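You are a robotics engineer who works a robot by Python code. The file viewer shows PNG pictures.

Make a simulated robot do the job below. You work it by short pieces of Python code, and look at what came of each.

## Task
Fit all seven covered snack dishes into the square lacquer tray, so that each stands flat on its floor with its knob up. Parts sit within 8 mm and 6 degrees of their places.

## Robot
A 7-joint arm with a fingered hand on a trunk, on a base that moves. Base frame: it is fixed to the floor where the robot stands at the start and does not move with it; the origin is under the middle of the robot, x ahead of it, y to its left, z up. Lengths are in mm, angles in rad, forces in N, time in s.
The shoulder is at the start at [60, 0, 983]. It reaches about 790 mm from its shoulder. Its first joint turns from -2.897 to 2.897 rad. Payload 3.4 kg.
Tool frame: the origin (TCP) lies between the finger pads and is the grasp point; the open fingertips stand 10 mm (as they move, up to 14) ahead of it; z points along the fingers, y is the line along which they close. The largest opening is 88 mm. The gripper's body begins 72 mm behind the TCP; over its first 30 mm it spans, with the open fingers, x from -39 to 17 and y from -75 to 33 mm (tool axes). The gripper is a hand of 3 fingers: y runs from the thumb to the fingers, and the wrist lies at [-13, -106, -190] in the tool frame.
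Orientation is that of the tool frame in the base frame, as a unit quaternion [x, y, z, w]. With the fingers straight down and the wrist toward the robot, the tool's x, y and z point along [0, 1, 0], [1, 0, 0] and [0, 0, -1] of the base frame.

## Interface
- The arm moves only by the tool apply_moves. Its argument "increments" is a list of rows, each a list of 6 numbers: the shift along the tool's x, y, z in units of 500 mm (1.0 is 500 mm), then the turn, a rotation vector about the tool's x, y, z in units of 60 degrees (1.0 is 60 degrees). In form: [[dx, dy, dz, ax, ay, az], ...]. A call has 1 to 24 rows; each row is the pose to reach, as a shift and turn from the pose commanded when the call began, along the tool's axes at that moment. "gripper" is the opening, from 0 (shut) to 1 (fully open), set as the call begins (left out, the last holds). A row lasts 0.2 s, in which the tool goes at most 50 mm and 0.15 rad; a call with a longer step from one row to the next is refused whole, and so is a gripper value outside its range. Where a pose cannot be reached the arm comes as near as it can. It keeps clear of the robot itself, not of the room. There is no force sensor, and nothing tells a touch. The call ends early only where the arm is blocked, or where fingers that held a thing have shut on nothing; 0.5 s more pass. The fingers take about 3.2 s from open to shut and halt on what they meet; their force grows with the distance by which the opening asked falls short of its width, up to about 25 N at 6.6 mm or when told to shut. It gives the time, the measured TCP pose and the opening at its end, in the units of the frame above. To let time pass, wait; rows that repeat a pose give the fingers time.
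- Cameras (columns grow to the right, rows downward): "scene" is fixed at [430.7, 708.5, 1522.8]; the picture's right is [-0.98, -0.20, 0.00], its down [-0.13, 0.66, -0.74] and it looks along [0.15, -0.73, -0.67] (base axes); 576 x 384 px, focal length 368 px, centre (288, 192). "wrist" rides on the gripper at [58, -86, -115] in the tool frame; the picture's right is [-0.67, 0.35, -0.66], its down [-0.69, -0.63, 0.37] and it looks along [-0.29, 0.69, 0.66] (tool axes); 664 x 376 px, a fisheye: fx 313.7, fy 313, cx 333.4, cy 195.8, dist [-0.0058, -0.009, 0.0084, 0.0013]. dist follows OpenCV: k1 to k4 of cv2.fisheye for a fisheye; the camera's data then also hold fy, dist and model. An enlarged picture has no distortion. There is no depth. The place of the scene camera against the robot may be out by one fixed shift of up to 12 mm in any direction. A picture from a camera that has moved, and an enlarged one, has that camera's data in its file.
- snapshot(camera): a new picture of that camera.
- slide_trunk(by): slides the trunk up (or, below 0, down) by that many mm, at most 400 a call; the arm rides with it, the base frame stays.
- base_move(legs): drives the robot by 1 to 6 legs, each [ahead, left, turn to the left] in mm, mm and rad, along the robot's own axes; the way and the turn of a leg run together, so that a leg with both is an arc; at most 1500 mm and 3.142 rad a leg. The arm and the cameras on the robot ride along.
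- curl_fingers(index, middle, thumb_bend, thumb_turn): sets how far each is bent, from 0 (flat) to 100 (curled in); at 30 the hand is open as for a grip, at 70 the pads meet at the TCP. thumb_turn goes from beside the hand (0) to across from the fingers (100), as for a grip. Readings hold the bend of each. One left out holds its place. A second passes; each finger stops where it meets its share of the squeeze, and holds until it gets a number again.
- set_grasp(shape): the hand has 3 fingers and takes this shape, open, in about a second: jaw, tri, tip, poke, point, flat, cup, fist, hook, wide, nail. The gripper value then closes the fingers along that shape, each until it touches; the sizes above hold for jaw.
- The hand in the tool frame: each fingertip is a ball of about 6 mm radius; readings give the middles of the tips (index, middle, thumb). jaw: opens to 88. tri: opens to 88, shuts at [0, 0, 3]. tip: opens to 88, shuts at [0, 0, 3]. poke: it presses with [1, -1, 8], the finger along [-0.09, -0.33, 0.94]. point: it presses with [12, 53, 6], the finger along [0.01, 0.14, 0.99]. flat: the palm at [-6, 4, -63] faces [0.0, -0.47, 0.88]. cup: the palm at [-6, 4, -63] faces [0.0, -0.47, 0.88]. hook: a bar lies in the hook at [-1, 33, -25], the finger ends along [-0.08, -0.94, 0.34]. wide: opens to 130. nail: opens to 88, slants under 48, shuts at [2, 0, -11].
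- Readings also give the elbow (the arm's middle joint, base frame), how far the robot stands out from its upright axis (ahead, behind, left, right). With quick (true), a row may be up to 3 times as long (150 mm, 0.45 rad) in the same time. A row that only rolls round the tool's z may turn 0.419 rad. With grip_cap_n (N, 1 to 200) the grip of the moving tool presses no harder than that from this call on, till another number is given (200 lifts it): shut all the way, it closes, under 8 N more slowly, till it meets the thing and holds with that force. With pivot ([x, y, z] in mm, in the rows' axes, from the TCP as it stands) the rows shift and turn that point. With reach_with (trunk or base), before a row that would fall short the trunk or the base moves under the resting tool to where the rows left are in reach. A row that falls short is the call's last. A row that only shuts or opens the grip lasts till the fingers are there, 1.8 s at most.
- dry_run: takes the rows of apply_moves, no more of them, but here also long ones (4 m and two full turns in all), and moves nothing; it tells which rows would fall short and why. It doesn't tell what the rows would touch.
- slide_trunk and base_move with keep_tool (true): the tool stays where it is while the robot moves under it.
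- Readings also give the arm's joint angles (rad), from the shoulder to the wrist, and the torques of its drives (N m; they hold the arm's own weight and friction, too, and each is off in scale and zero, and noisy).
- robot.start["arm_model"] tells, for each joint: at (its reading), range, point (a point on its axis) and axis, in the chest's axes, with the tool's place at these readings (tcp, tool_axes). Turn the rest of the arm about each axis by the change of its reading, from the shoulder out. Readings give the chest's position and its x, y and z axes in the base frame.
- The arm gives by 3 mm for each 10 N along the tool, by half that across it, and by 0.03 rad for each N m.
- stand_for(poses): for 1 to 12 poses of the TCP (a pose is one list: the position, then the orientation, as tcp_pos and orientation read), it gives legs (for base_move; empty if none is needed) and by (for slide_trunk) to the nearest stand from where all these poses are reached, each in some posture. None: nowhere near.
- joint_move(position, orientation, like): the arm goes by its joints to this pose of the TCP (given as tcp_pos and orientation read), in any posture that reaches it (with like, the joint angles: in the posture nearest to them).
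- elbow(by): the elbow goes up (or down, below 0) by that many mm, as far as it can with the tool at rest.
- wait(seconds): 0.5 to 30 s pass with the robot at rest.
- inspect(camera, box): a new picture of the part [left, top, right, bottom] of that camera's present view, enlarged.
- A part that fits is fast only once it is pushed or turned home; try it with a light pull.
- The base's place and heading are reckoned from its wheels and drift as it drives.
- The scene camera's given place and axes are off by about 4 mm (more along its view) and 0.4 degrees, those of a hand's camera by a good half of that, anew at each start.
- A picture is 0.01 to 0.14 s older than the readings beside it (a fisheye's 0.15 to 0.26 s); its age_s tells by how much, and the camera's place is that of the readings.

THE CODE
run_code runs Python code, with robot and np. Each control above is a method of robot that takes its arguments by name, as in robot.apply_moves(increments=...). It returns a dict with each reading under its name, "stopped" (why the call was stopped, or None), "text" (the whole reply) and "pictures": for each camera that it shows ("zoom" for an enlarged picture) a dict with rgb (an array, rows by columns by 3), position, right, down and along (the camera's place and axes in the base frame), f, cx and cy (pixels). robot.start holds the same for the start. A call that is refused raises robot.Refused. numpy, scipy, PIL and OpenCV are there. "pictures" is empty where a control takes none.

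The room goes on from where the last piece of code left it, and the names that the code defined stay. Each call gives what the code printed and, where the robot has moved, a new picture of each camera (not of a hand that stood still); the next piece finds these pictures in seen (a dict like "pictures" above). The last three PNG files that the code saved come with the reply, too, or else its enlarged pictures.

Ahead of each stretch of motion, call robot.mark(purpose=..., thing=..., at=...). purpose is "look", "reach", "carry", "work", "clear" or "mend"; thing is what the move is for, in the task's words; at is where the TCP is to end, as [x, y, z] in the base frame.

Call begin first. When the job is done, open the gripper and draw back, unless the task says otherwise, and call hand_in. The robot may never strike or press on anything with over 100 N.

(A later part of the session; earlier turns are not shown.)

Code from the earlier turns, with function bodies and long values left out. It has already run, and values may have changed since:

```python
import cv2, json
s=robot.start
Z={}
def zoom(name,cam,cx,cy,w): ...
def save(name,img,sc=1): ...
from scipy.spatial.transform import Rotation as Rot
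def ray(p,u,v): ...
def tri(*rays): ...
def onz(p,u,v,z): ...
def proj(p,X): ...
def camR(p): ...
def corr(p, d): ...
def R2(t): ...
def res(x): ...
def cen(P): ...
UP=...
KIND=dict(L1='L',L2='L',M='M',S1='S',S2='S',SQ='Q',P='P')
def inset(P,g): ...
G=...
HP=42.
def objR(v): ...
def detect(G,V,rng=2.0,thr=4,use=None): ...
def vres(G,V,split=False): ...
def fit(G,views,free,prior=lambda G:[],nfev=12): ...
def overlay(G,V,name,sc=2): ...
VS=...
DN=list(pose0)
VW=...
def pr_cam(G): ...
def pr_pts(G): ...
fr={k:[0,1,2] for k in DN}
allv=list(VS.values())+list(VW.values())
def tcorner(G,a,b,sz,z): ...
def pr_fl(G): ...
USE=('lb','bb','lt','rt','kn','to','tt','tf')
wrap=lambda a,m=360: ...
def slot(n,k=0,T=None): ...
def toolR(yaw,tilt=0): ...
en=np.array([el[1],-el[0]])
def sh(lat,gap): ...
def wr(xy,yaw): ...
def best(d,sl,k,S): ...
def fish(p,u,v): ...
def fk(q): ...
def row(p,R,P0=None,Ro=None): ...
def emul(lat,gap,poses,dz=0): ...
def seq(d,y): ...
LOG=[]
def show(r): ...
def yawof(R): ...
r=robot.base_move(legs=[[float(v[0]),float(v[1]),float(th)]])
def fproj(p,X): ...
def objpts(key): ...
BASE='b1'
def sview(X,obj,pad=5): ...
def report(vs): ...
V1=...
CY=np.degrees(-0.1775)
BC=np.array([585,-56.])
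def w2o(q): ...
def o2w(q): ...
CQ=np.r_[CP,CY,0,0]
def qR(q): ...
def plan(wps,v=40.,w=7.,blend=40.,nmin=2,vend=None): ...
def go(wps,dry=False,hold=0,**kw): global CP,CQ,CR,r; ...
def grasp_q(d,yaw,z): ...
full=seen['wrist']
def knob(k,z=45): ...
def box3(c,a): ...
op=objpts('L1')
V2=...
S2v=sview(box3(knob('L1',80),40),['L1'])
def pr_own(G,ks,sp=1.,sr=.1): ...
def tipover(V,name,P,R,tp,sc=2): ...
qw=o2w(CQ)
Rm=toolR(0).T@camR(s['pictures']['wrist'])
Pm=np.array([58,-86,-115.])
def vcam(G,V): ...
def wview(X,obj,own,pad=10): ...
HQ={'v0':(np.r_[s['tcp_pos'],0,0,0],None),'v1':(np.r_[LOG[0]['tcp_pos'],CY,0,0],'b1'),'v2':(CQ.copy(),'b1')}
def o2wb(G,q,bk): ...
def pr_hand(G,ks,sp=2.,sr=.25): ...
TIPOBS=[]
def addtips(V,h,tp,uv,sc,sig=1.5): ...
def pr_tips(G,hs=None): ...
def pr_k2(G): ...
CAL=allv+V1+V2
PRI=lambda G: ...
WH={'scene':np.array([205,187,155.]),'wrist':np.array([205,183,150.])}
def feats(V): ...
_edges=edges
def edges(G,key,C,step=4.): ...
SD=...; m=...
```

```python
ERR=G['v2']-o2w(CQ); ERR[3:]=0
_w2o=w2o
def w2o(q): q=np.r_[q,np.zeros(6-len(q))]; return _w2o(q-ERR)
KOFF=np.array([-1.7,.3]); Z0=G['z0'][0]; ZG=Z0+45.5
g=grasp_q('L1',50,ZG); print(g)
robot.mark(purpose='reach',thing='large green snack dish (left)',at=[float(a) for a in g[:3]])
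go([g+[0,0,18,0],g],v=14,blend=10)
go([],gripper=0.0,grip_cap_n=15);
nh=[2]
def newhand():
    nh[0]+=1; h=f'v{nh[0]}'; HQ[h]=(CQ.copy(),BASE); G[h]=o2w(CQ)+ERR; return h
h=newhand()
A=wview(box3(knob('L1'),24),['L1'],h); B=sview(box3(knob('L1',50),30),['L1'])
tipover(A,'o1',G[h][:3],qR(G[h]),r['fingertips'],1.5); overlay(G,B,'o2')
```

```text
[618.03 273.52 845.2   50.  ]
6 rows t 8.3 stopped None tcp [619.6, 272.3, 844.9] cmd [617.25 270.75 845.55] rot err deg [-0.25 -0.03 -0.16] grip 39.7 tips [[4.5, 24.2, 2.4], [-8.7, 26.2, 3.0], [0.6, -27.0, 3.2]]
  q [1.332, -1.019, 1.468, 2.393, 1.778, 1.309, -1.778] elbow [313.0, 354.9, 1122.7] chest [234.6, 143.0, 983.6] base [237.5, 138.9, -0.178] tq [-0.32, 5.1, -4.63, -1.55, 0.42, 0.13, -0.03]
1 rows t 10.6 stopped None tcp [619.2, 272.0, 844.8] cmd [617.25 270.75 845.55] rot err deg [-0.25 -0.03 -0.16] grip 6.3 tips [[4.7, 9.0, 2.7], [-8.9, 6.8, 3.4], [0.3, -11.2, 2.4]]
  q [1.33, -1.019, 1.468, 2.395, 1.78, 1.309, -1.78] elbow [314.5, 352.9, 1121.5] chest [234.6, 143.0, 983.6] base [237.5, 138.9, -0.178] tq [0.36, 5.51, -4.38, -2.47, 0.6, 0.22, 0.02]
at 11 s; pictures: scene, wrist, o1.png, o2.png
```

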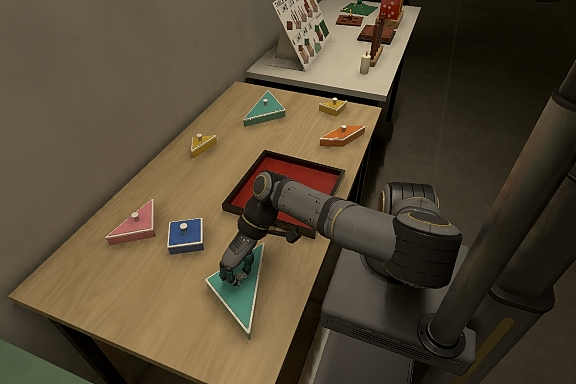

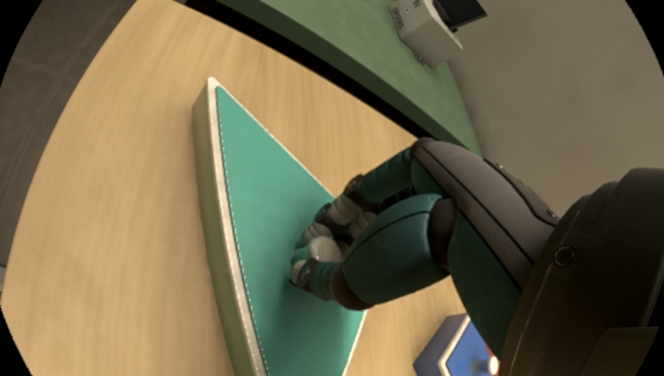

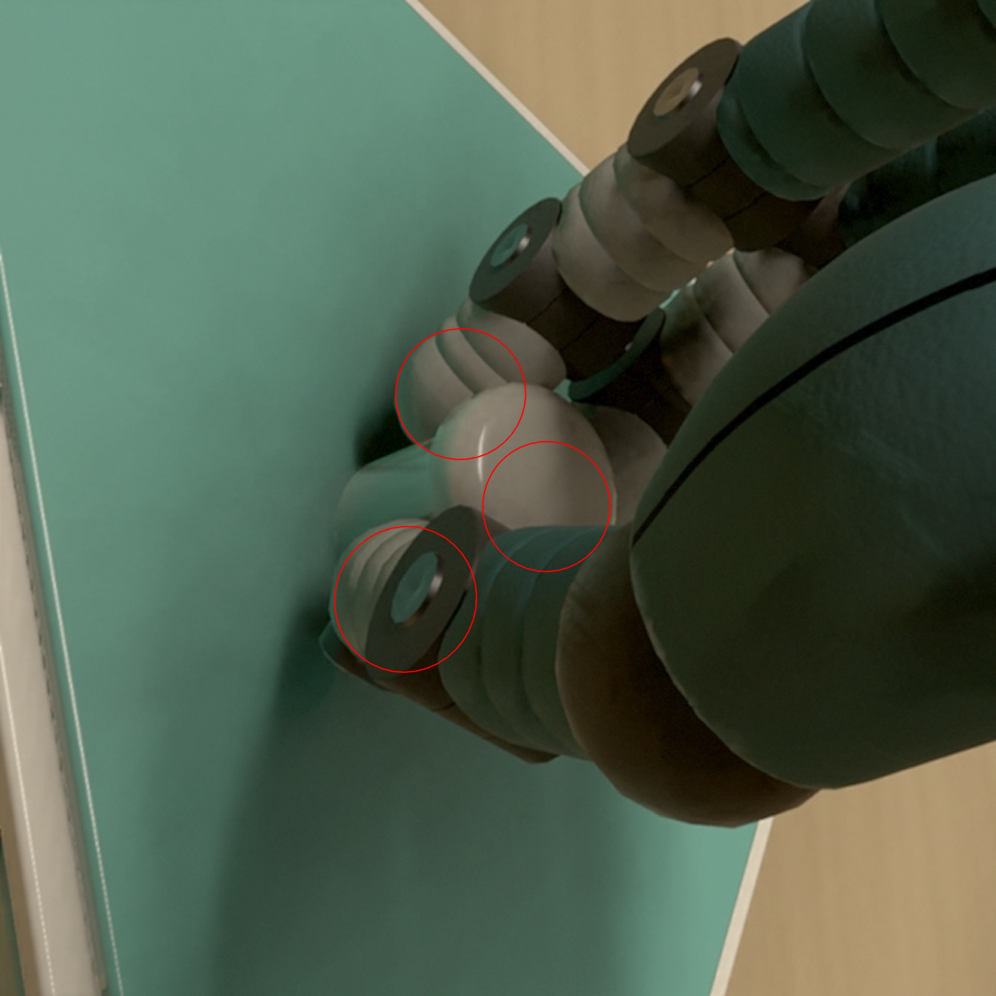

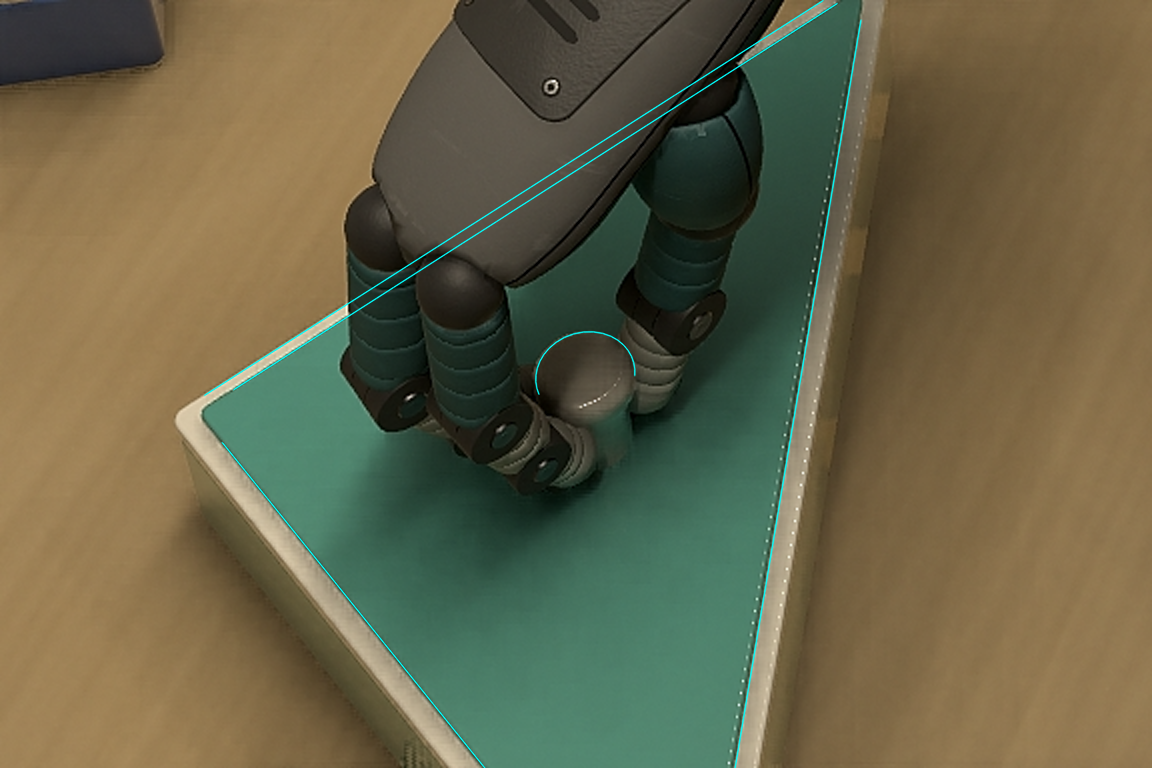

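```python
LIVE=list(DN)
MC=np.array([(286,287),(288,255),(303,225),(328,195),(350,172),(415,135),(490,148),(560,203),(700,150),(700,420),(495,420),(488,350),(458,288),(440,287),(400,307),(350,317),(323,305)],np.float32)
MO=np.array([(270,308),(276,283),(330,280),(345,255),(328,240),(310,220),(318,200),(360,158),(415,135),(490,148),(560,203),(700,150),(700,420),(495,420),(488,350),(458,288),(440,287),(400,315),(360,333),(310,334)],np.float32)
def segd(X,C,a,b):
    t=np.linspace(0,1,12)[:,None]; P=a+(b-a)*t; D=C-X; L=np.linalg.norm(D,axis=1); D=D/L[:,None]
    W=P[None]-X[:,None]; s_=np.clip((W*D[:,None]).sum(2),0,L[:,None]); return np.linalg.norm(W-s_[...,None]*D[:,None],axis=2).min(1)
def hitprism(X,C,P,zl,zh):
    _,E,N=inset(P,0); A=np.r_[np.c_[N,np.zeros(len(N))],[[0,0,1],[0,0,-1]]]; b=np.r_[(N*P).sum(1),zh,-zl]
    num=b-X@A.T; den=(C-X)@A.T; t=num/np.where(abs(den)<1e-9,1e-9,den)
    return np.maximum(np.where(den<0,t,-1).max(1),0)<np.minimum(np.where(den>=0,t,2).min(1),1)
def visible(G,V,key,nm,X):
    p=vcam(G,V); C=p['position']; ok=np.ones(len(X),bool); z0=G['z0'][0]
    for k in V.get('live',[]):
        v=G[k]; R=objR(v); c=np.array([v[0],v[1],z0+v[3]+HP]); Xl=(X-c)@R+[0,0,HP]; Cl=(C-c)@R+[0,0,HP]
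        if k!=key:
            U=UP[KIND[k.split('_')[0]]]*240
            ok&=~hitprism(Xl,Cl,inset(U,.3)[0],-1,30.7)&~hitprism(Xl,Cl,inset(U,4)[0],0,33.5)
        if not(k==key and nm=='kn'): ok&=segd(Xl,Cl,np.array([0,0,36.]),np.array([0,0,51.]))>10.5
    if V.get('live'):
        t=G['T']
        for i in range(4):
            if key[0]=='T' and (nm[:2]!='tf' or int(nm[2])==i): continue
            ok&=~hitprism(X,C,np.array([(133,121),(133,134),(-133,134),(-133,121)])@R2(np.radians(t[2]+90*i)).T+t[:2],z0,z0+26.5)
    if 'hand' in V:
        h,tp,el_,sh_=V['hand']; tp=np.array(tp)
        if V['cam']=='wrist':
            u=fproj(vcam(G,dict(p=s['pictures']['wrist'],cam='wrist',own=h)),X); M_=MC if tp[0][1]<16 else MO
            ok&=np.array([cv2.pointPolygonTest(M_,(float(a),float(b)),False)<0 for a,b in u])
        else:
            W=lambda a:G[h][:3]+qR(G[h])@np.array(a,float)
            caps=[(tp[2],tp[2]+[0,-10,-25],9),(tp[2]+[0,-10,-30],(-2,-38,-85),15),((-3,12,-78),(-10,-50,-125),24),((-10,-62,-138),(-13,-106,-190),50),((62,-96,-125),(62,-96,-126),30),((-10,-62,-138),(62,-96,-126),12)]
            for t in tp[:2]: caps+=[(t,t+[0,20,-25],9),(t+[0,20,-25],(t[0],18,-72),11)]
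            for a,b,rr in caps: ok&=segd(X,C,W(a),W(b))>rr
            ok&=(segd(X,C,W((-13,-106,-190)),np.array(el_))>62)&(segd(X,C,np.array(sh_),np.array(el_))>62)
    return ok
_detect=detect
def detect(G,V,rng=2.,thr=4,use=None):
    _detect(G,V,rng,thr,use); out=[]; cache={}
    for ob in V['obs']:
        if ob['key'] not in cache: cache[ob['key']]=edges(G,ob['key'],V['C'])
        ok=visible(G,V,ob['key'],ob['nm'],cache[ob['key']][ob['nm']][0][ob['idx']])
        if ok.sum()>=3: out.append({**ob,'idx':ob['idx'][ok],'u':ob['u'][ok],'n':ob['n'][ok]})
    V['obs']=out
def tag(vs,h):
    vs=[V for V in vs if V]
    for V in vs: V['live']=list(LIVE); V['hand']=(h,r['fingertips'],r['elbow'],np.array(r['chest position'])+np.r_[60*en,0])
    return vs
def inhand(d,h): v=G[d]; R=qR(G[h]); return R.T@(np.array([v[0],v[1],Z0+v[3]+HP])-G[h][:3]),R.T@objR(v)
def split(R):
    z=R[:,2]; ax=np.cross([0,0,1],z); n=np.linalg.norm(ax); rv=ax/max(n,1e-12)*np.arctan2(n,z[2]); Rz=Rot.from_rotvec(-rv).as_matrix()@R
    return np.degrees([np.arctan2(Rz[1,0],Rz[0,0]),rv[0],rv[1]])
def carried(q,ih): R=qR(q); c=q[:3]+R@ih[0]; a=split(R@ih[1]); return np.array([c[0],c[1],a[0],c[2]-Z0-HP,a[1],a[2]])
def handfor(v,ih):
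    R=objR(v)@ih[1].T; a=split(R@toolR(0).T); return np.r_[np.array([v[0],v[1],Z0+v[3]+HP])-R@ih[0],a]
def wbox(box,obj,h):
    p=robot.inspect(camera='wrist',box=box)['pictures']['zoom']; return dict(p=p,cam='wrist',obj=list(obj),sig=1.,thr=2.5,sp=.7,own=h)
def wtiles(obj,h): return [wbox(b,obj,h) for b in([170,60,330,220],[170,216,330,376],[290,216,450,376],[290,60,450,220],[60,130,220,290])]
vs=tag(wtiles(['L1','SQ'],h)+[B,sview(objpts('L1'),['L1'])],h)
for rng in(2,1):
    for V in vs: detect(G,V,rng,use=USE)
    m,SD=fit(G,vs,{h:None,'L1':None},lambda G:pr_hand(G,[h]))
print(m,G['L1'],SD['L1'],G[h]-o2w(CQ)); IH=inhand('L1',h); print(IH[0])
t=slot('Lb'); print(t)
robot.mark(purpose='carry',thing='large green snack dish (left)',at=[float(t[0]),float(t[1]),float(ZG+8)])
go([g+[0,0,48,0]],v=20)
def measure_held(d,stat,rngs=(5,2.5,1.2),extra=None):
    global h,vs,IH,ERR
    h=newhand(); G[d]=carried(G[h],IH); v0=G[d].copy(); ih0=IH[0].copy()
    vs=wtiles([d]+stat,h)+[sview(objpts(d),[d]+stat)]
    if d[0]=='L': op=objpts(d); vs+=[sview(np.array([op[i+3],(op[i+3]+knob(d))/2]),[d]+stat) for i in range(3)]
    vs=tag(vs,h); fr={h:None,d:None}; fr.update(extra or {})
    for rng in rngs:
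        for V in vs: detect(G,V,rng,use=USE if rng<3 else('lb','lt','kn','to','tt','tf'))
        m,SD=fit(G,vs,fr,lambda G:pr_hand(G,[h])+list((inhand(d,h)[0]-ih0)/1.)+list(wrap(G[d]-v0)[[2,4,5]]/4))
    IH=inhand(d,h); e=G[h]-o2w(CQ)
    print('fit',round(m,2),d,G[d],'pred',v0,'sd',SD[d],'\n hand err',e,'sd',SD[h],'inhand',IH[0]); return e
e=measure_held('L1',['SQ']); report(vs); overlay(G,vs[0],'o1',1.5); overlay(G,vs[5],'o2')
```

```text
0.35381639302126894 [619.37 273.77   6.5    2.04  -0.09   0.57] [0.11 0.25 0.03 0.47 0.15 0.12] [ 4.55 -4.67 -5.73  0.09  0.86  0.34]
[ 6.    2.95 -3.81]
[ 598.75   22.85 -101.62]
6 rows t 12.6 stopped stopped in row 6: the held thing left the tool; the commanded pose is now the measured one tcp [618.4, 269.9, 894.0] cmd [617.25 270.75 893.55] rot err deg [-0.25 -0.03 -0.16] grip 0.1 tips [[5.1, 3.7, 2.3], [-9.0, 1.7, 2.3], [0.3, -3.8, 2.7]]
  q [1.272, -1.011, 1.297, 2.344, 1.641, 1.381, -1.67] elbow [302.0, 349.2, 1131.5] chest [235.4, 143.5, 983.4] base [237.5, 138.9, -0.178] tq [0.18, 5.1, -4.4, -2.21, 0.42, 0.11, 0.01]
t: 12.6
tcp_pos: [618.4, 269.9, 894.0]
orientation: [0.345, 0.939, -0.002, 0.001]
grip_width: 0.1
shape: jaw
bend: [70.0, 71.0, 70.0, 100.0]
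fingertips: [[5.1, 3.7, 2.3], [-9.0, 1.7, 2.3], [0.3, -3.8, 2.7]]
joint angles: [1.272, -1.011, 1.297, 2.344, 1.641, 1.381, -1.67]
joint torques: [0.18, 5.1, -4.4, -2.21, 0.42, 0.11, 0.01]
elbow: [302.0, 349.2, 1131.5]
joints allow a turn about the tool's z of: [0.175, -2.094]
trunk travel left (down, up): [-457.0, 133.0]
robot x, y, heading: [237.5, 138.9, -0.178]
stands out: [389.0, 276.0, 293.0, 278.0]
chest position: [235.4, 143.5, 983.4]
chest axes: [[0.9841, -0.1775, 0.0006], [0.1775, 0.9841, -0.001], [-0.0004, 0.0011, 1.0]]
stopped in row 6: the held thing left the tool; the commanded pose is now the measured one
fit 0.25 L1 [616.18 281.54   8.11  64.17  -3.07   0.47] pred [615.34 279.63   6.41  55.31  -0.94   0.23] sd [2.81 4.65 0.89 7.4  3.88 3.63] 
 hand err [ 1.77  0.83 -0.54  0.   -0.04  0.2 ] sd [0.93 0.64 0.95 0.17 0.21 0.18] inhand [  7.75   4.36 -12.86]
wrist 
wrist 
wrist SQ.lb2:0.04(16) SQ.bb2:-0.13(16) SQ.lb3:-0.21(3) SQ.bb3:-0.30(4) SQ.kn:-0.30(9)
wrist 
wrist 
scene L1.lb0:-0.03(31) L1.kn:0.05(7) SQ.lt1:0.04(16) SQ.rt1:0.16(16) SQ.lb2:0.05(16) SQ.bb2:0.58(16) SQ.lb3:-0.12(14) SQ.kn:-0.10(14)
scene L1.lb0:0.02(17) L1.kn:0.01(7) SQ.lt1:-0.03(7) SQ.rt1:0.09(7) SQ.lb2:-0.03(16) SQ.bb2:0.61(16) SQ.lb3:-0.19(4)
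scene L1.lb0:0.00(28)
scene L1.kn:0.02(6)
at 13 s; pictures: scene, wrist, o1.png, o2.png
```

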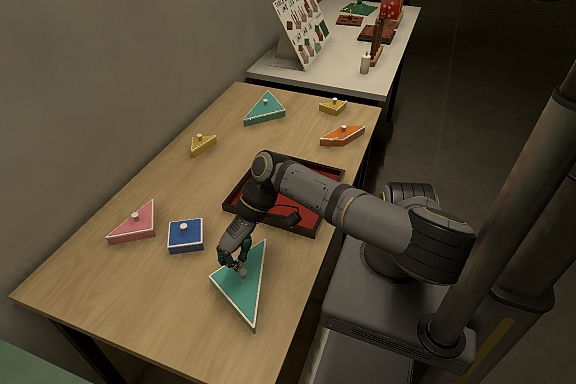

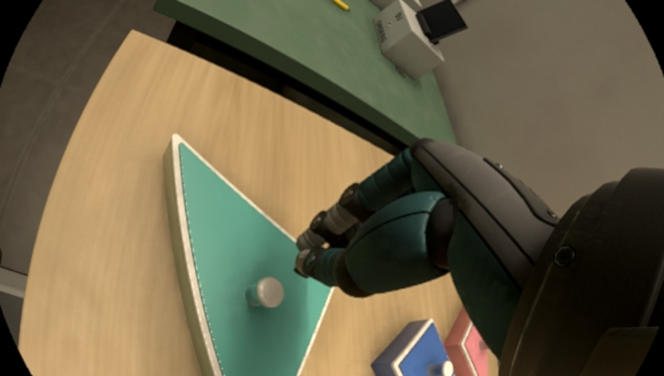

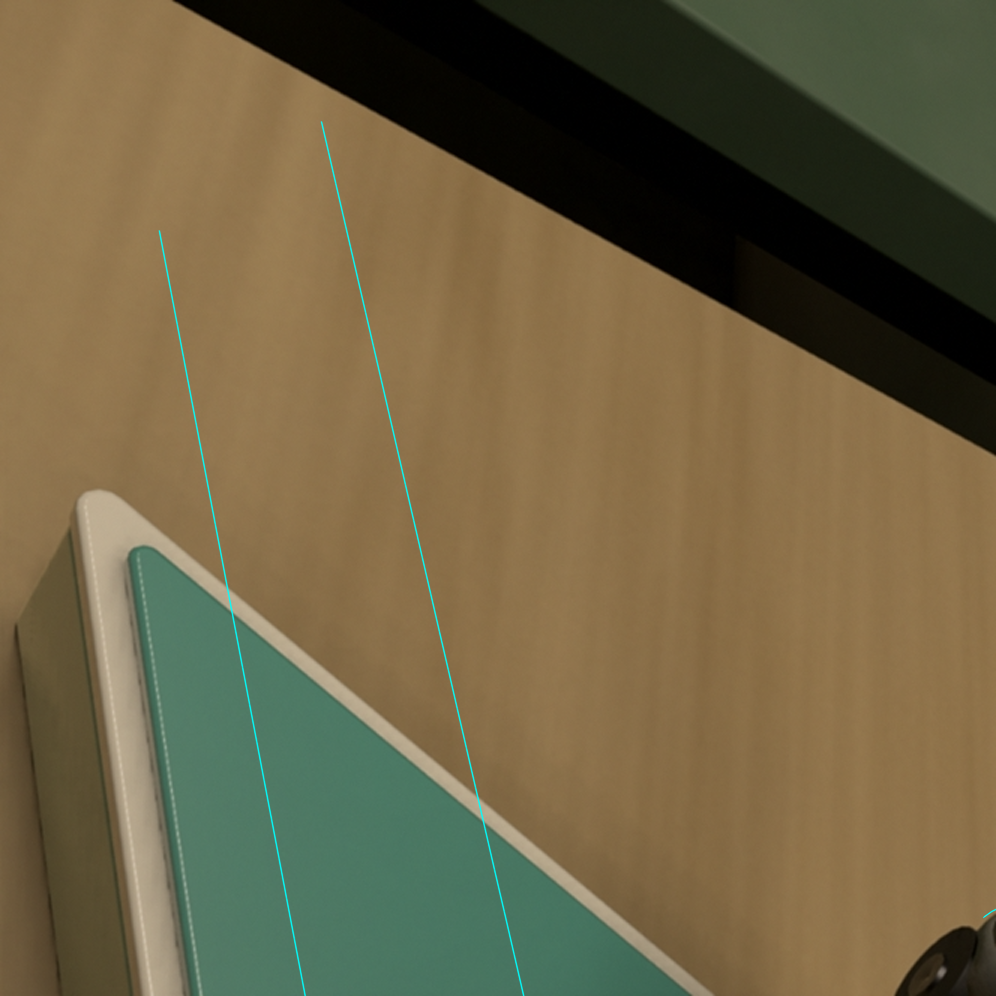

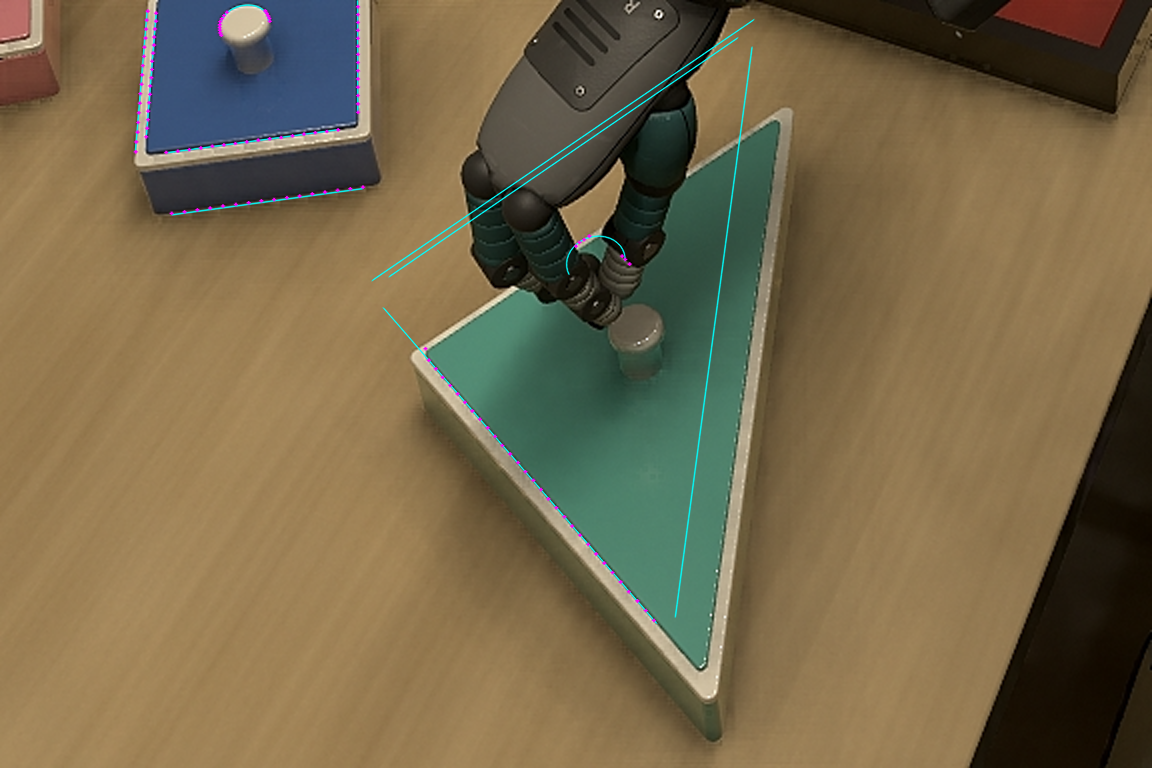

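```python
L1old=np.array([619.53,272.66,6.54,0,0,0])
X=onz(vcam(G,vs[5]),636/2,325/2,Z0+53); print(X)
G['L1']=np.array([X[0],X[1],7.,0,0,0]); G[h]=o2w(CQ)+ERR
sv=vs[5:6]
for rng in(5,2.5,1.2):
    for V in sv: detect(G,V,rng,use=USE)
    fit(G,sv,{'L1':[0,1,2]})
print(G['L1'],'shift in tool',toolR(50).T@np.r_[G['L1'][:2]-L1old[:2],0])
for rng in(2.5,1.2):
    for V in vs: detect(G,V,rng,use=USE)
    m,SD=fit(G,vs,{'L1':[0,1,2],h:None},lambda G:pr_hand(G,[h]))
print(G['L1'],G[h]-o2w(CQ),SD[h]); report(vs); L1new=G['L1'].copy()
G['L1']=L1old.copy(); G['v3']=o2wb(G,*HQ['v3'])+ERR
A['live']=B['live']; A['hand']=B['hand']
for V in(A,B): detect(G,V,2,use=USE)
report([A,B]); overlay(G,A,'o1',1.5)
save('o2',(255*(B['p']['rgb'][100:280,160:400]/255.)**.55).astype(np.uint8),5)
G['L1']=L1new.copy()
C_=sview(box3(G[h][:3],20),[]); save('o3',(255*(C_['p']['rgb'][70:270,160:420]/255.)**.55).astype(np.uint8),5)
for l in LOG: print(l['t'],l['bend'],l['grip_width'],[k for k in l if k not in LOG[0]])
print(LOG[-2]['text'])
```

```text
[615.89 260.09 852.7 ]
[615.71 260.64   7.86   0.     0.     0.  ] shift in tool [ -4.79 -11.66   0.  ]
[615.7  260.62   7.87   0.     0.     0.  ] [ 1.57  0.23 -0.69  0.13  0.11  0.07] [0.05 0.13 0.07 0.03 0.07 0.05]
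wrist L1.lt0:0.01(21) L1.rt0:-0.03(22) L1.lb1:0.03(14) L1.bb1:-0.39(12)
wrist L1.lt0:0.02(7) L1.rt0:-0.06(6) L1.lb1:0.08(28) L1.bb1:-0.36(24) L1.lt2:0.02(18) L1.rt2:0.03(16) L1.kn:-0.17(22)
wrist L1.lt0:-0.01(3) L1.rt0:-0.06(3) L1.lt2:0.04(16) L1.rt2:0.06(15) SQ.lb2:0.15(16) SQ.bb2:-0.06(16) SQ.lb3:-0.23(3) SQ.bb3:-0.25(4) SQ.kn:-0.34(9)
wrist 
wrist L1.lt0:0.05(8) L1.rt0:0.03(9) L1.lb1:-0.02(32) L1.bb1:-0.59(31)
scene L1.lb0:-0.04(37) L1.lb1:-0.02(55) L1.lt2:-0.03(17) L1.rt2:0.03(19) L1.kn:-0.00(14) SQ.lt1:0.04(16) SQ.rt1:0.16(16) SQ.lb2:0.05(16) SQ.bb2:0.58(16) SQ.lb3:-0.12(14) SQ.kn:-0.10(14)
scene L1.lb0:0.05(18) L1.lb1:-0.06(4) L1.lt2:-0.09(13) L1.rt2:-0.02(14) L1.kn:-0.16(14) SQ.lt1:-0.03(7) SQ.rt1:0.09(7) SQ.lb2:-0.03(16) SQ.bb2:0.61(16) SQ.lb3:-0.19(4)
scene L1.lb0:-0.01(36) L1.lb1:-0.03(28)
scene L1.lb1:0.00(20) L1.lt2:-0.10(10) L1.rt2:0.02(12)
wrist L1.lt0:-0.23(6) L1.rt0:-0.23(5) L1.lb1:0.86(10) L1.lt2:0.24(4) L1.rt2:0.28(3)
scene L1.lb0:-0.22(22) L1.lb1:0.22(44) L1.lt2:-0.22(7) L1.rt2:-0.10(8) L1.kn:-0.48(7)
2.2 [30.0, 30.0, 30.0, 97.0] 87.5 []
6.7 [53.0, 52.0, 52.0, 100.0] 39.7 ["joints allow a turn about the tool's z of"]
8.3 [53.0, 52.0, 52.0, 100.0] 39.7 ["joints allow a turn about the tool's z of"]
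10.6 [68.0, 69.0, 66.0, 100.0] 6.3 ["joints allow a turn about the tool's z of"]
12.6 [70.0, 71.0, 70.0, 100.0] 0.1 ["joints allow a turn about the tool's z of", 'stopped in row 6']
t: 10.6
tcp_pos: [619.2, 272.0, 844.8]
orientation: [0.345, 0.939, -0.002, 0.001]
grip_width: 6.3
shape: jaw
bend: [68.0, 69.0, 66.0, 100.0]
fingertips: [[4.7, 9.0, 2.7], [-8.9, 6.8, 3.4], [0.3, -11.2, 2.4]]
joint angles: [1.33, -1.019, 1.468, 2.395, 1.78, 1.309, -1.78]
joint torques: [0.36, 5.51, -4.38, -2.47, 0.6, 0.22, 0.02]
elbow: [314.5, 352.9, 1121.5]
joints allow a turn about the tool's z of: [0.175, -2.094]
trunk travel left (down, up): [-456.0, 134.0]
robot x, y, heading: [237.5, 138.9, -0.178]
stands out: [391.0, 276.0, 299.0, 278.0]
chest position: [234.6, 143.0, 983.6]
chest axes: [[0.9841, -0.1776, 0.0006], [0.1776, 0.9841, -0.001], [-0.0004, 0.0011, 1.0]]
at 13 s; pictures: o1.png, o2.png, o3.png
```

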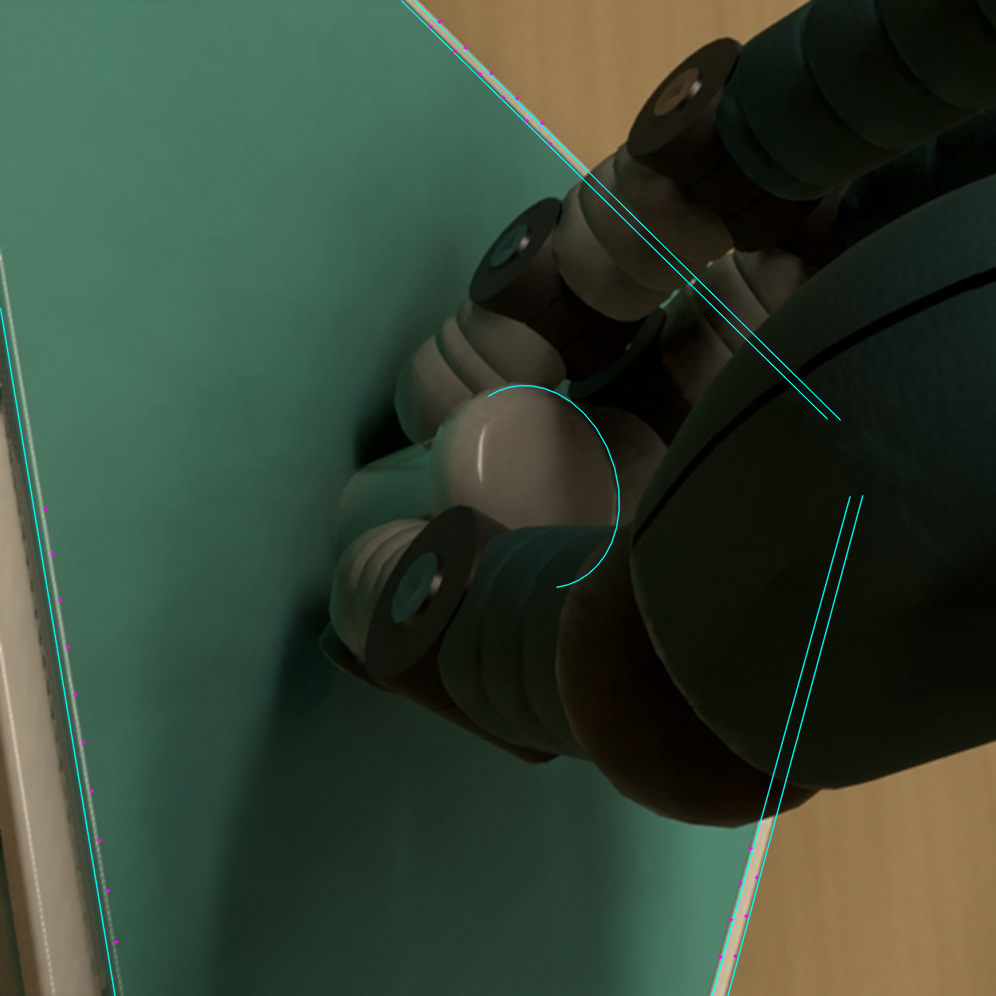

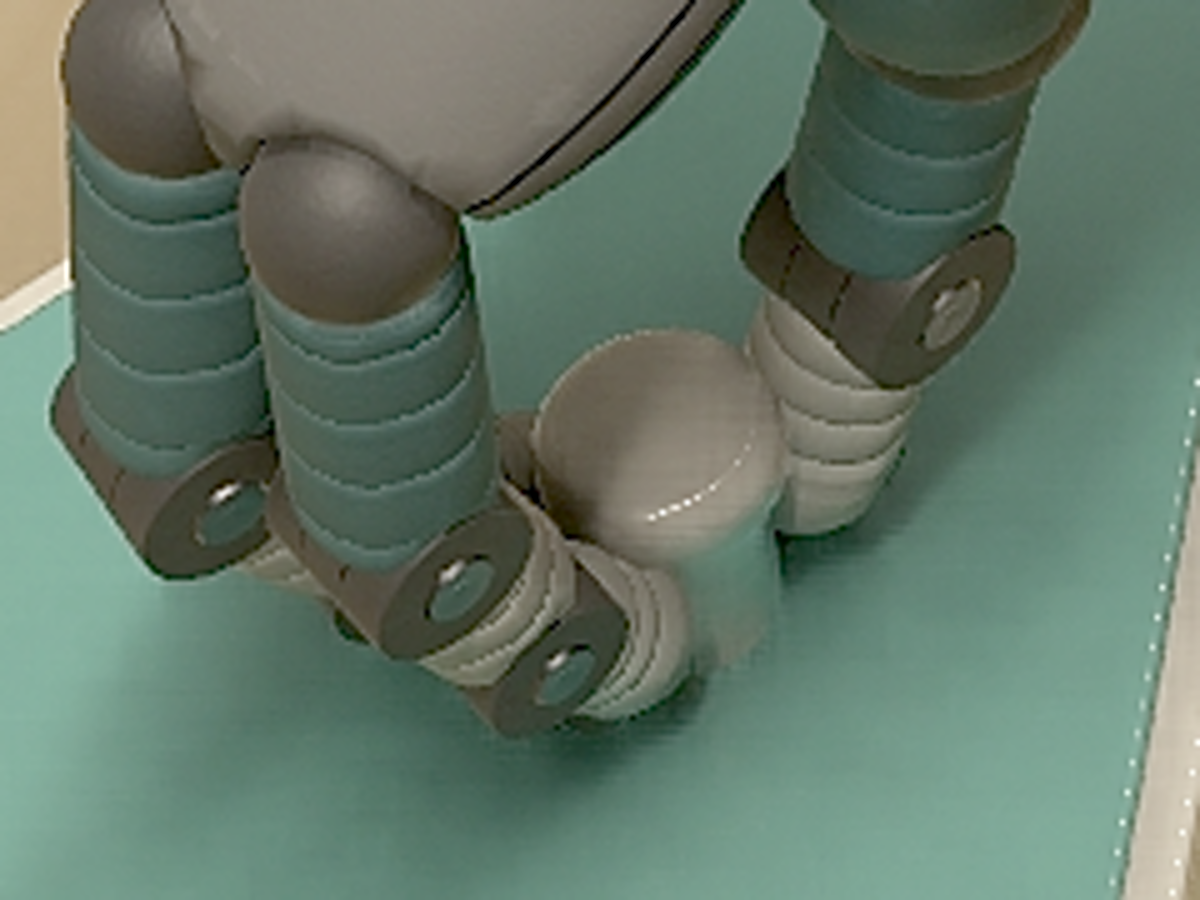

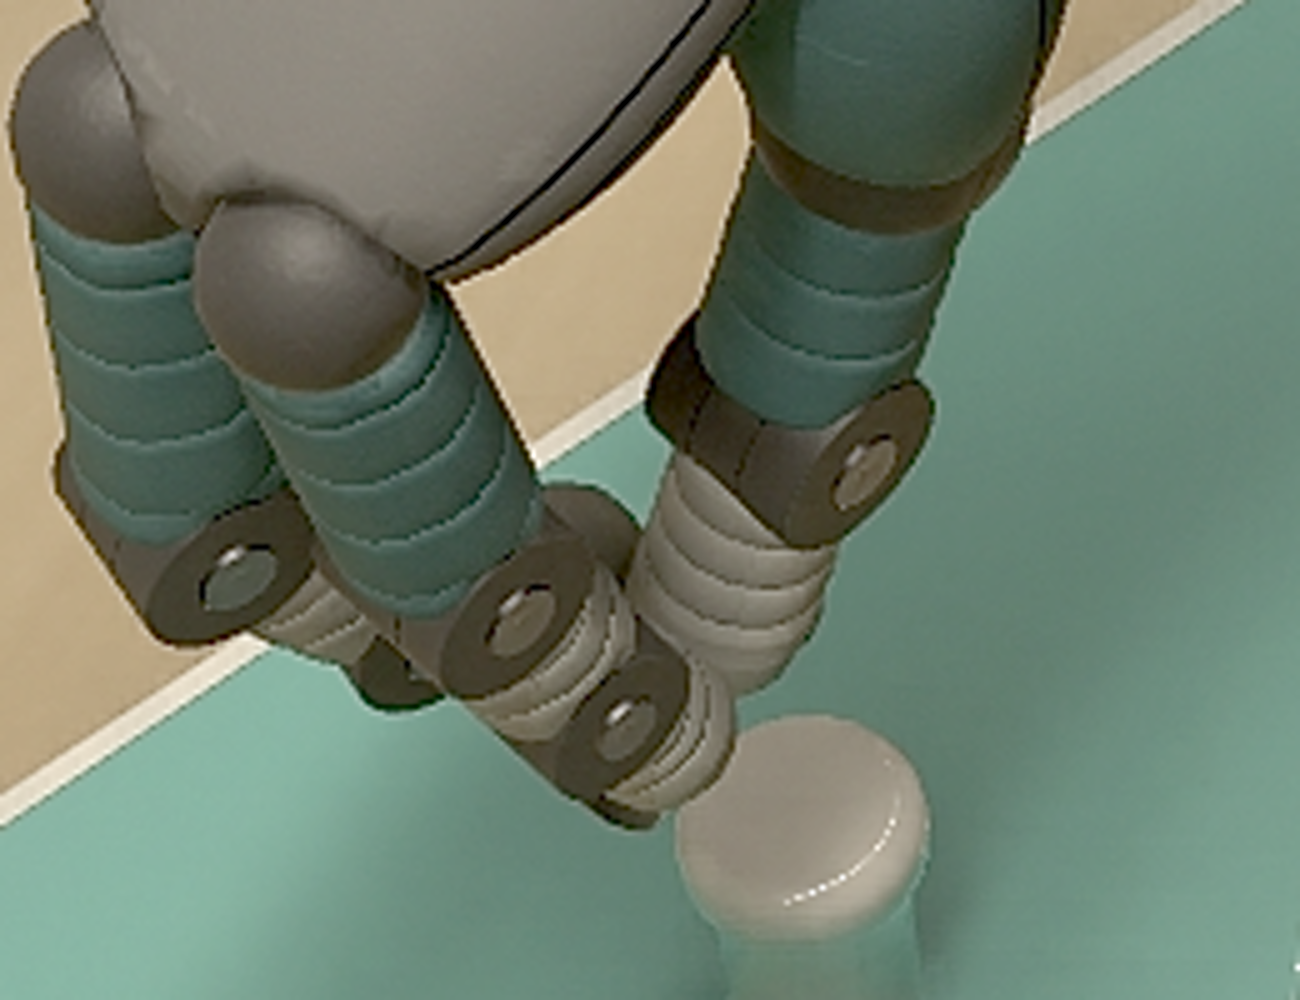

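```python
pa,pb_=vcam(G,A),vcam(G,B); R3=qR(G['v3'])
for n,ua,ub in [('thumb IP',(415,588),(955,312)),('index DIP',(510,246),(567,675)),('index PIP',(678,95),(462,592))]:
    X,e=tri(ray(pa,ua[0]/1.5,ua[1]/1.5),ray(pb_,160+ub[0]/5,100+ub[1]/5)); print(n,R3.T@(X-G['v3'][:3]),e[0])
print('knob top in tool',R3.T@(np.r_[L1old[:2],Z0+54]-G['v3'][:3]))
# side view of the open hand, on the planes of index and thumb
ph=corr(Z['hand'],G['ds']); R0_=qR(G['v0'])
def ontool(p,u,v,x,hq):
    o,d=ray(p,u,v); R=qR(hq); o=R.T@(o-hq[:3]); d=R.T@d; return o+d*(x-o[0])/d[0]
for n,u,v,x in [('iDIP',252,635,11),('iPIP',300,566,13),('iMCP',385,422,9),('tIP',628,640,8),('tMCP',615,535,0),('tCMC',612,390,-2)]: print(n,ontool(ph,u/2,v/2,x,G['v0']))
# knob profile, rectified on the vertical plane through its axis
def profile(V,k,name):
    p=vcam(G,V); c=knob(k,0); d=p['position']-c; e=np.cross([0,0,1],d); e/=np.linalg.norm(e)
    a,z=np.meshgrid(np.arange(-15,15,.04),np.arange(62,26,-.04)); u=proj(p,(c+a[...,None]*e+z[...,None]*[0,0,1]).reshape(-1,3)).reshape(*a.shape,2).astype(np.float32)-.5
    im=cv2.remap(V['p']['rgb'],u[...,0],u[...,1],cv2.INTER_CUBIC)
    for zz in range(30,62,5): cv2.putText(im,str(zz),(0,int((62-zz)*25)),0,.6,(255,255,255)); cv2.line(im,(30,int((62-zz)*25)),(750,int((62-zz)*25)),(0,255,255),1)
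    for aa in(-9,-7,7,9): cv2.line(im,(int((aa+15)*25),0),(int((aa+15)*25),900),(255,0,0),1)
    print('elev',np.degrees(np.arcsin(d[2]/np.linalg.norm(d)))); save(name,im)
Vk=wview(box3(knob('M'),22),['M'],h,pad=25)
if Vk: profile(Vk,'M','o1')
profile(VW['wSM'],'M','o2'); profile(VS['S2'],'S2','o3')
```

```text
thumb IP [  7.3  -19.6  -13.44] 0.42459741426214986
index DIP [11.85 16.77 -8.11] 0.34774190337987837
index PIP [ 13.78  24.33 -28.06] 0.12210377849830309
knob top in tool [-1.7   0.31 -8.5 ]
iDIP [ 11.    43.24 -10.4 ]
iPIP [ 13.    35.94 -30.71]
iMCP [  9.    23.69 -67.08]
tIP [  8.   -46.47 -16.12]
tMCP [  0.   -37.95 -39.28]
tCMC [ -2.   -27.96 -74.45]
elev 26.5852143381908
elev 26.562815037659956
elev 30.354196744753676
at 13 s; pictures: o1.png, o2.png, o3.png
```

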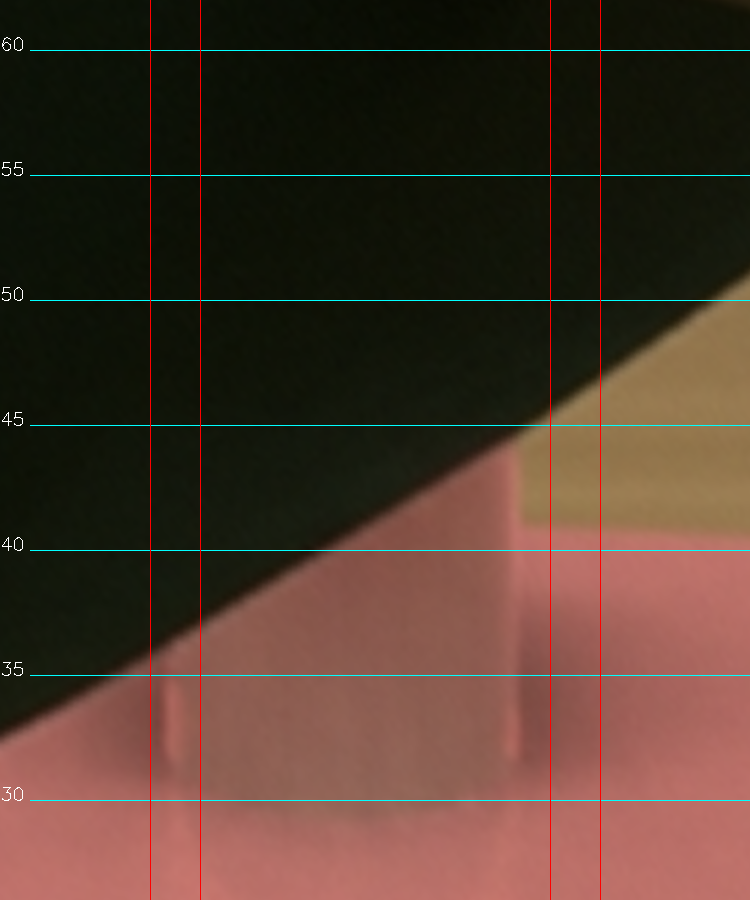

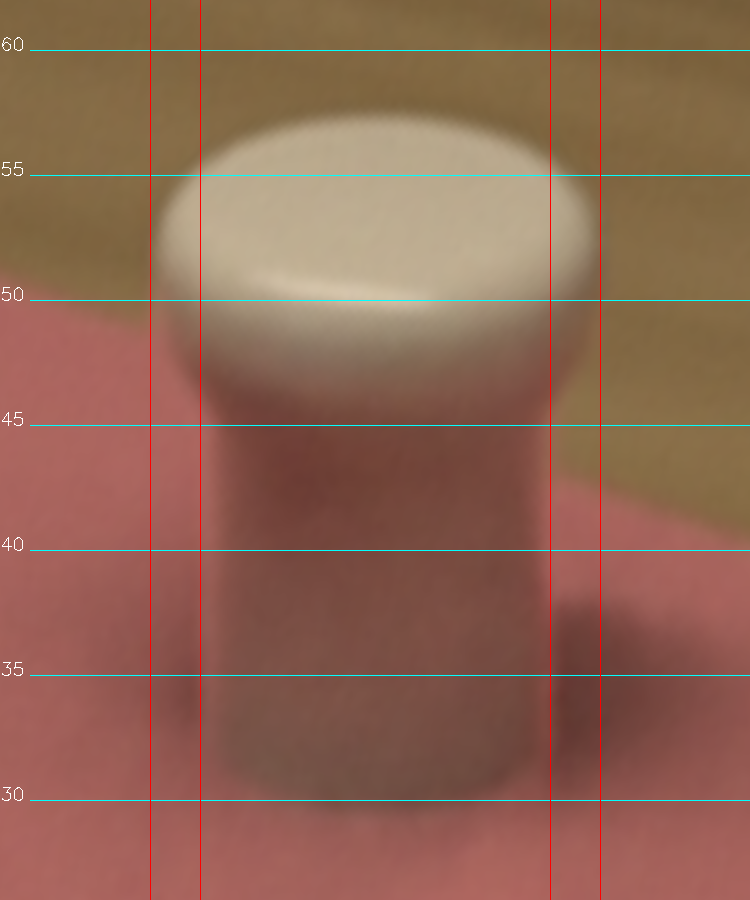

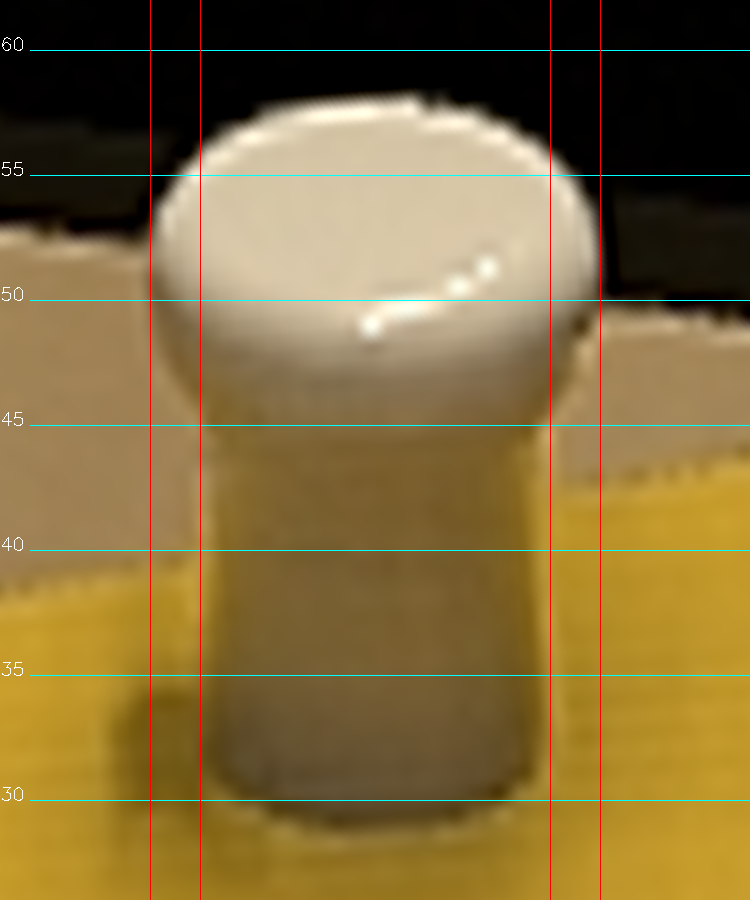

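```python
ERR=G[h]-o2w(CQ); ERR[3:]=0
KOFF=np.array([-1.6,-.3,2.8]); HT=42.7
def grasp_q(d,yaw,dz=0,tilt=3.):
    R=toolR(yaw,tilt); return np.r_[np.r_[G[d][:2],Z0+G[d][3]+HT+dz]-R@KOFF,split(R@toolR(0).T)]
g=grasp_q('L1',52); print(g, qR(g)@[0,-11,0])
robot.mark(purpose='mend',thing='large green snack dish (left)',at=[float(a) for a in g[:3]])
go([grasp_q('L1',52,34),g],v=10,blend=12,gripper=.4,grip_cap_n=200)
def measure_hand(objs,free=None,rngs=(3,1.5,1.),scene=()):
    global h,vs
    h=newhand(); vs=tag(wtiles(objs,h)+[sview(objpts(k),objs) for k in scene],h); fr={h:None}; fr.update(free or {})
    for rng in rngs:
        for V in vs: detect(G,V,rng,use=USE)
        m,SD=fit(G,vs,fr,lambda G:pr_hand(G,[h],1.5,.2))
    e=G[h]-o2w(CQ); print('fit',round(m,2),'hand err',e,'sd',SD[h]); return e
e=measure_hand(['L1','SQ']); report(vs); print(inhand('L1',h)[0]); overlay(G,vs[1],'o1',1.5)
```

```text
[614.53 261.73 845.21  52.     2.36  -1.85] [-6.76 -8.66 -0.58]
8 rows t 14.6 stopped None tcp [613.6, 258.5, 847.0] cmd [612.67 259.87 845.9 ] rot err deg [-0.39 -0.16 -0.26] grip 32.6 tips [[4.9, 23.8, 3.7], [-8.9, 23.7, 2.5], [0.1, -24.2, 3.4]]
  q [1.361, -0.967, 1.464, 2.447, 1.801, 1.34, -1.911] elbow [322.2, 344.1, 1135.1] chest [235.4, 143.5, 983.1] base [237.5, 138.9, -0.178] tq [0.4, 5.15, -3.85, -1.77, 0.5, 0.15, -0.03]
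fit 0.5 hand err [ 0.77  0.21  0.12  0.35 -0.21 -0.04] sd [0.12 0.08 0.19 0.04 0.11 0.06]
wrist L1.lb1:0.07(21) L1.bb1:-0.49(19)
wrist L1.lb1:0.35(23) L1.bb1:-0.05(23) L1.kn:0.03(6)
wrist L1.lt2:0.08(9) L1.rt2:0.14(8) L1.kn:-0.07(11) SQ.lb2:0.10(9) SQ.bb2:-0.23(16) SQ.lb3:0.09(4) SQ.bb3:0.12(4)
wrist 
wrist L1.lb1:0.01(5) L1.bb1:-0.41(34)
[-2.2   0.13  4.34]
at 15 s; pictures: scene, wrist, o1.png
```

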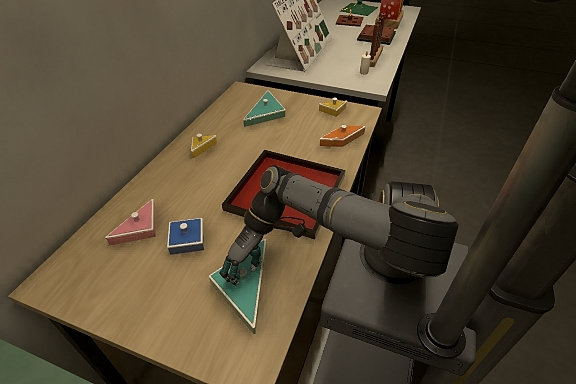

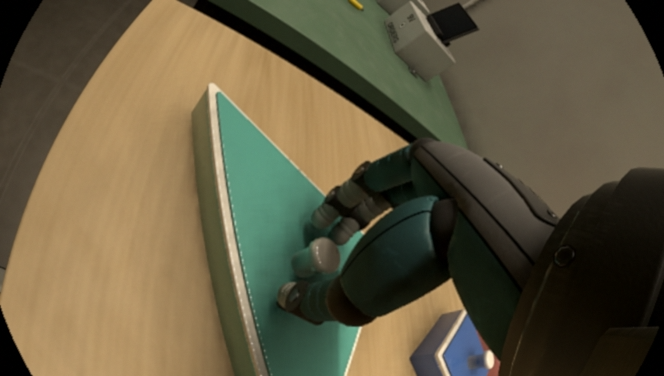

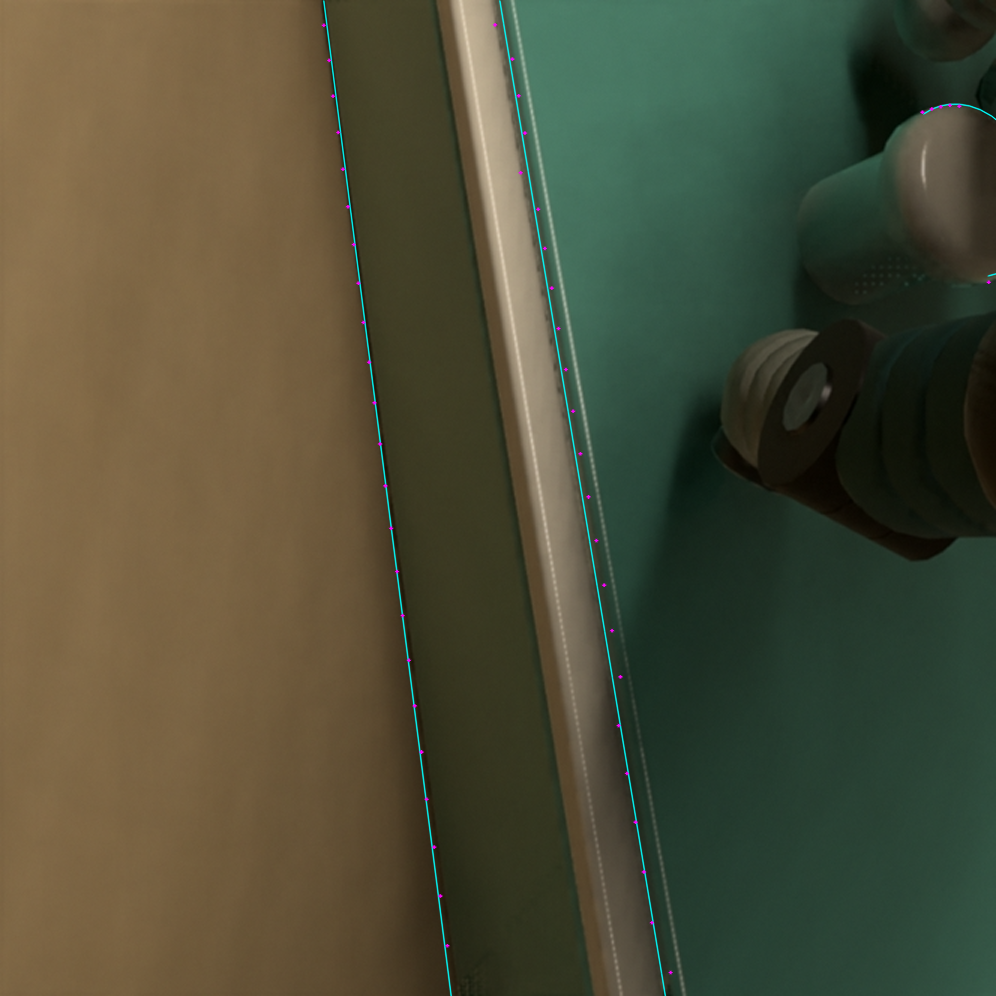

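```python
go([],gripper=6/88); print(r['bend'])
A=wview(box3(knob('L1'),18),['L1'],h); B=sview(box3(knob('L1',50),30),['L1'])
tipover(A,'o1',G[h][:3],qR(G[h]),r['fingertips'],1.5); overlay(G,B,'o2')
```

```text
1 rows t 16.1 stopped None tcp [613.4, 258.4, 846.5] cmd [612.67 259.87 845.9 ] rot err deg [-0.25 -0.1  -0.14] grip 7.5 tips [[6.0, 7.8, 2.9], [-10.7, 11.1, 3.0], [0.0, -9.6, 2.2]]
  q [1.361, -0.969, 1.466, 2.449, 1.801, 1.339, -1.913] elbow [322.2, 344.1, 1135.1] chest [235.4, 143.5, 983.1] base [237.5, 138.9, -0.178] tq [0.19, 5.1, -4.7, -2.42, 0.65, 0.19, 0.03]
[69.0, 66.0, 67.0, 100.0]
at 16 s; pictures: scene, wrist, o1.png, o2.png
```

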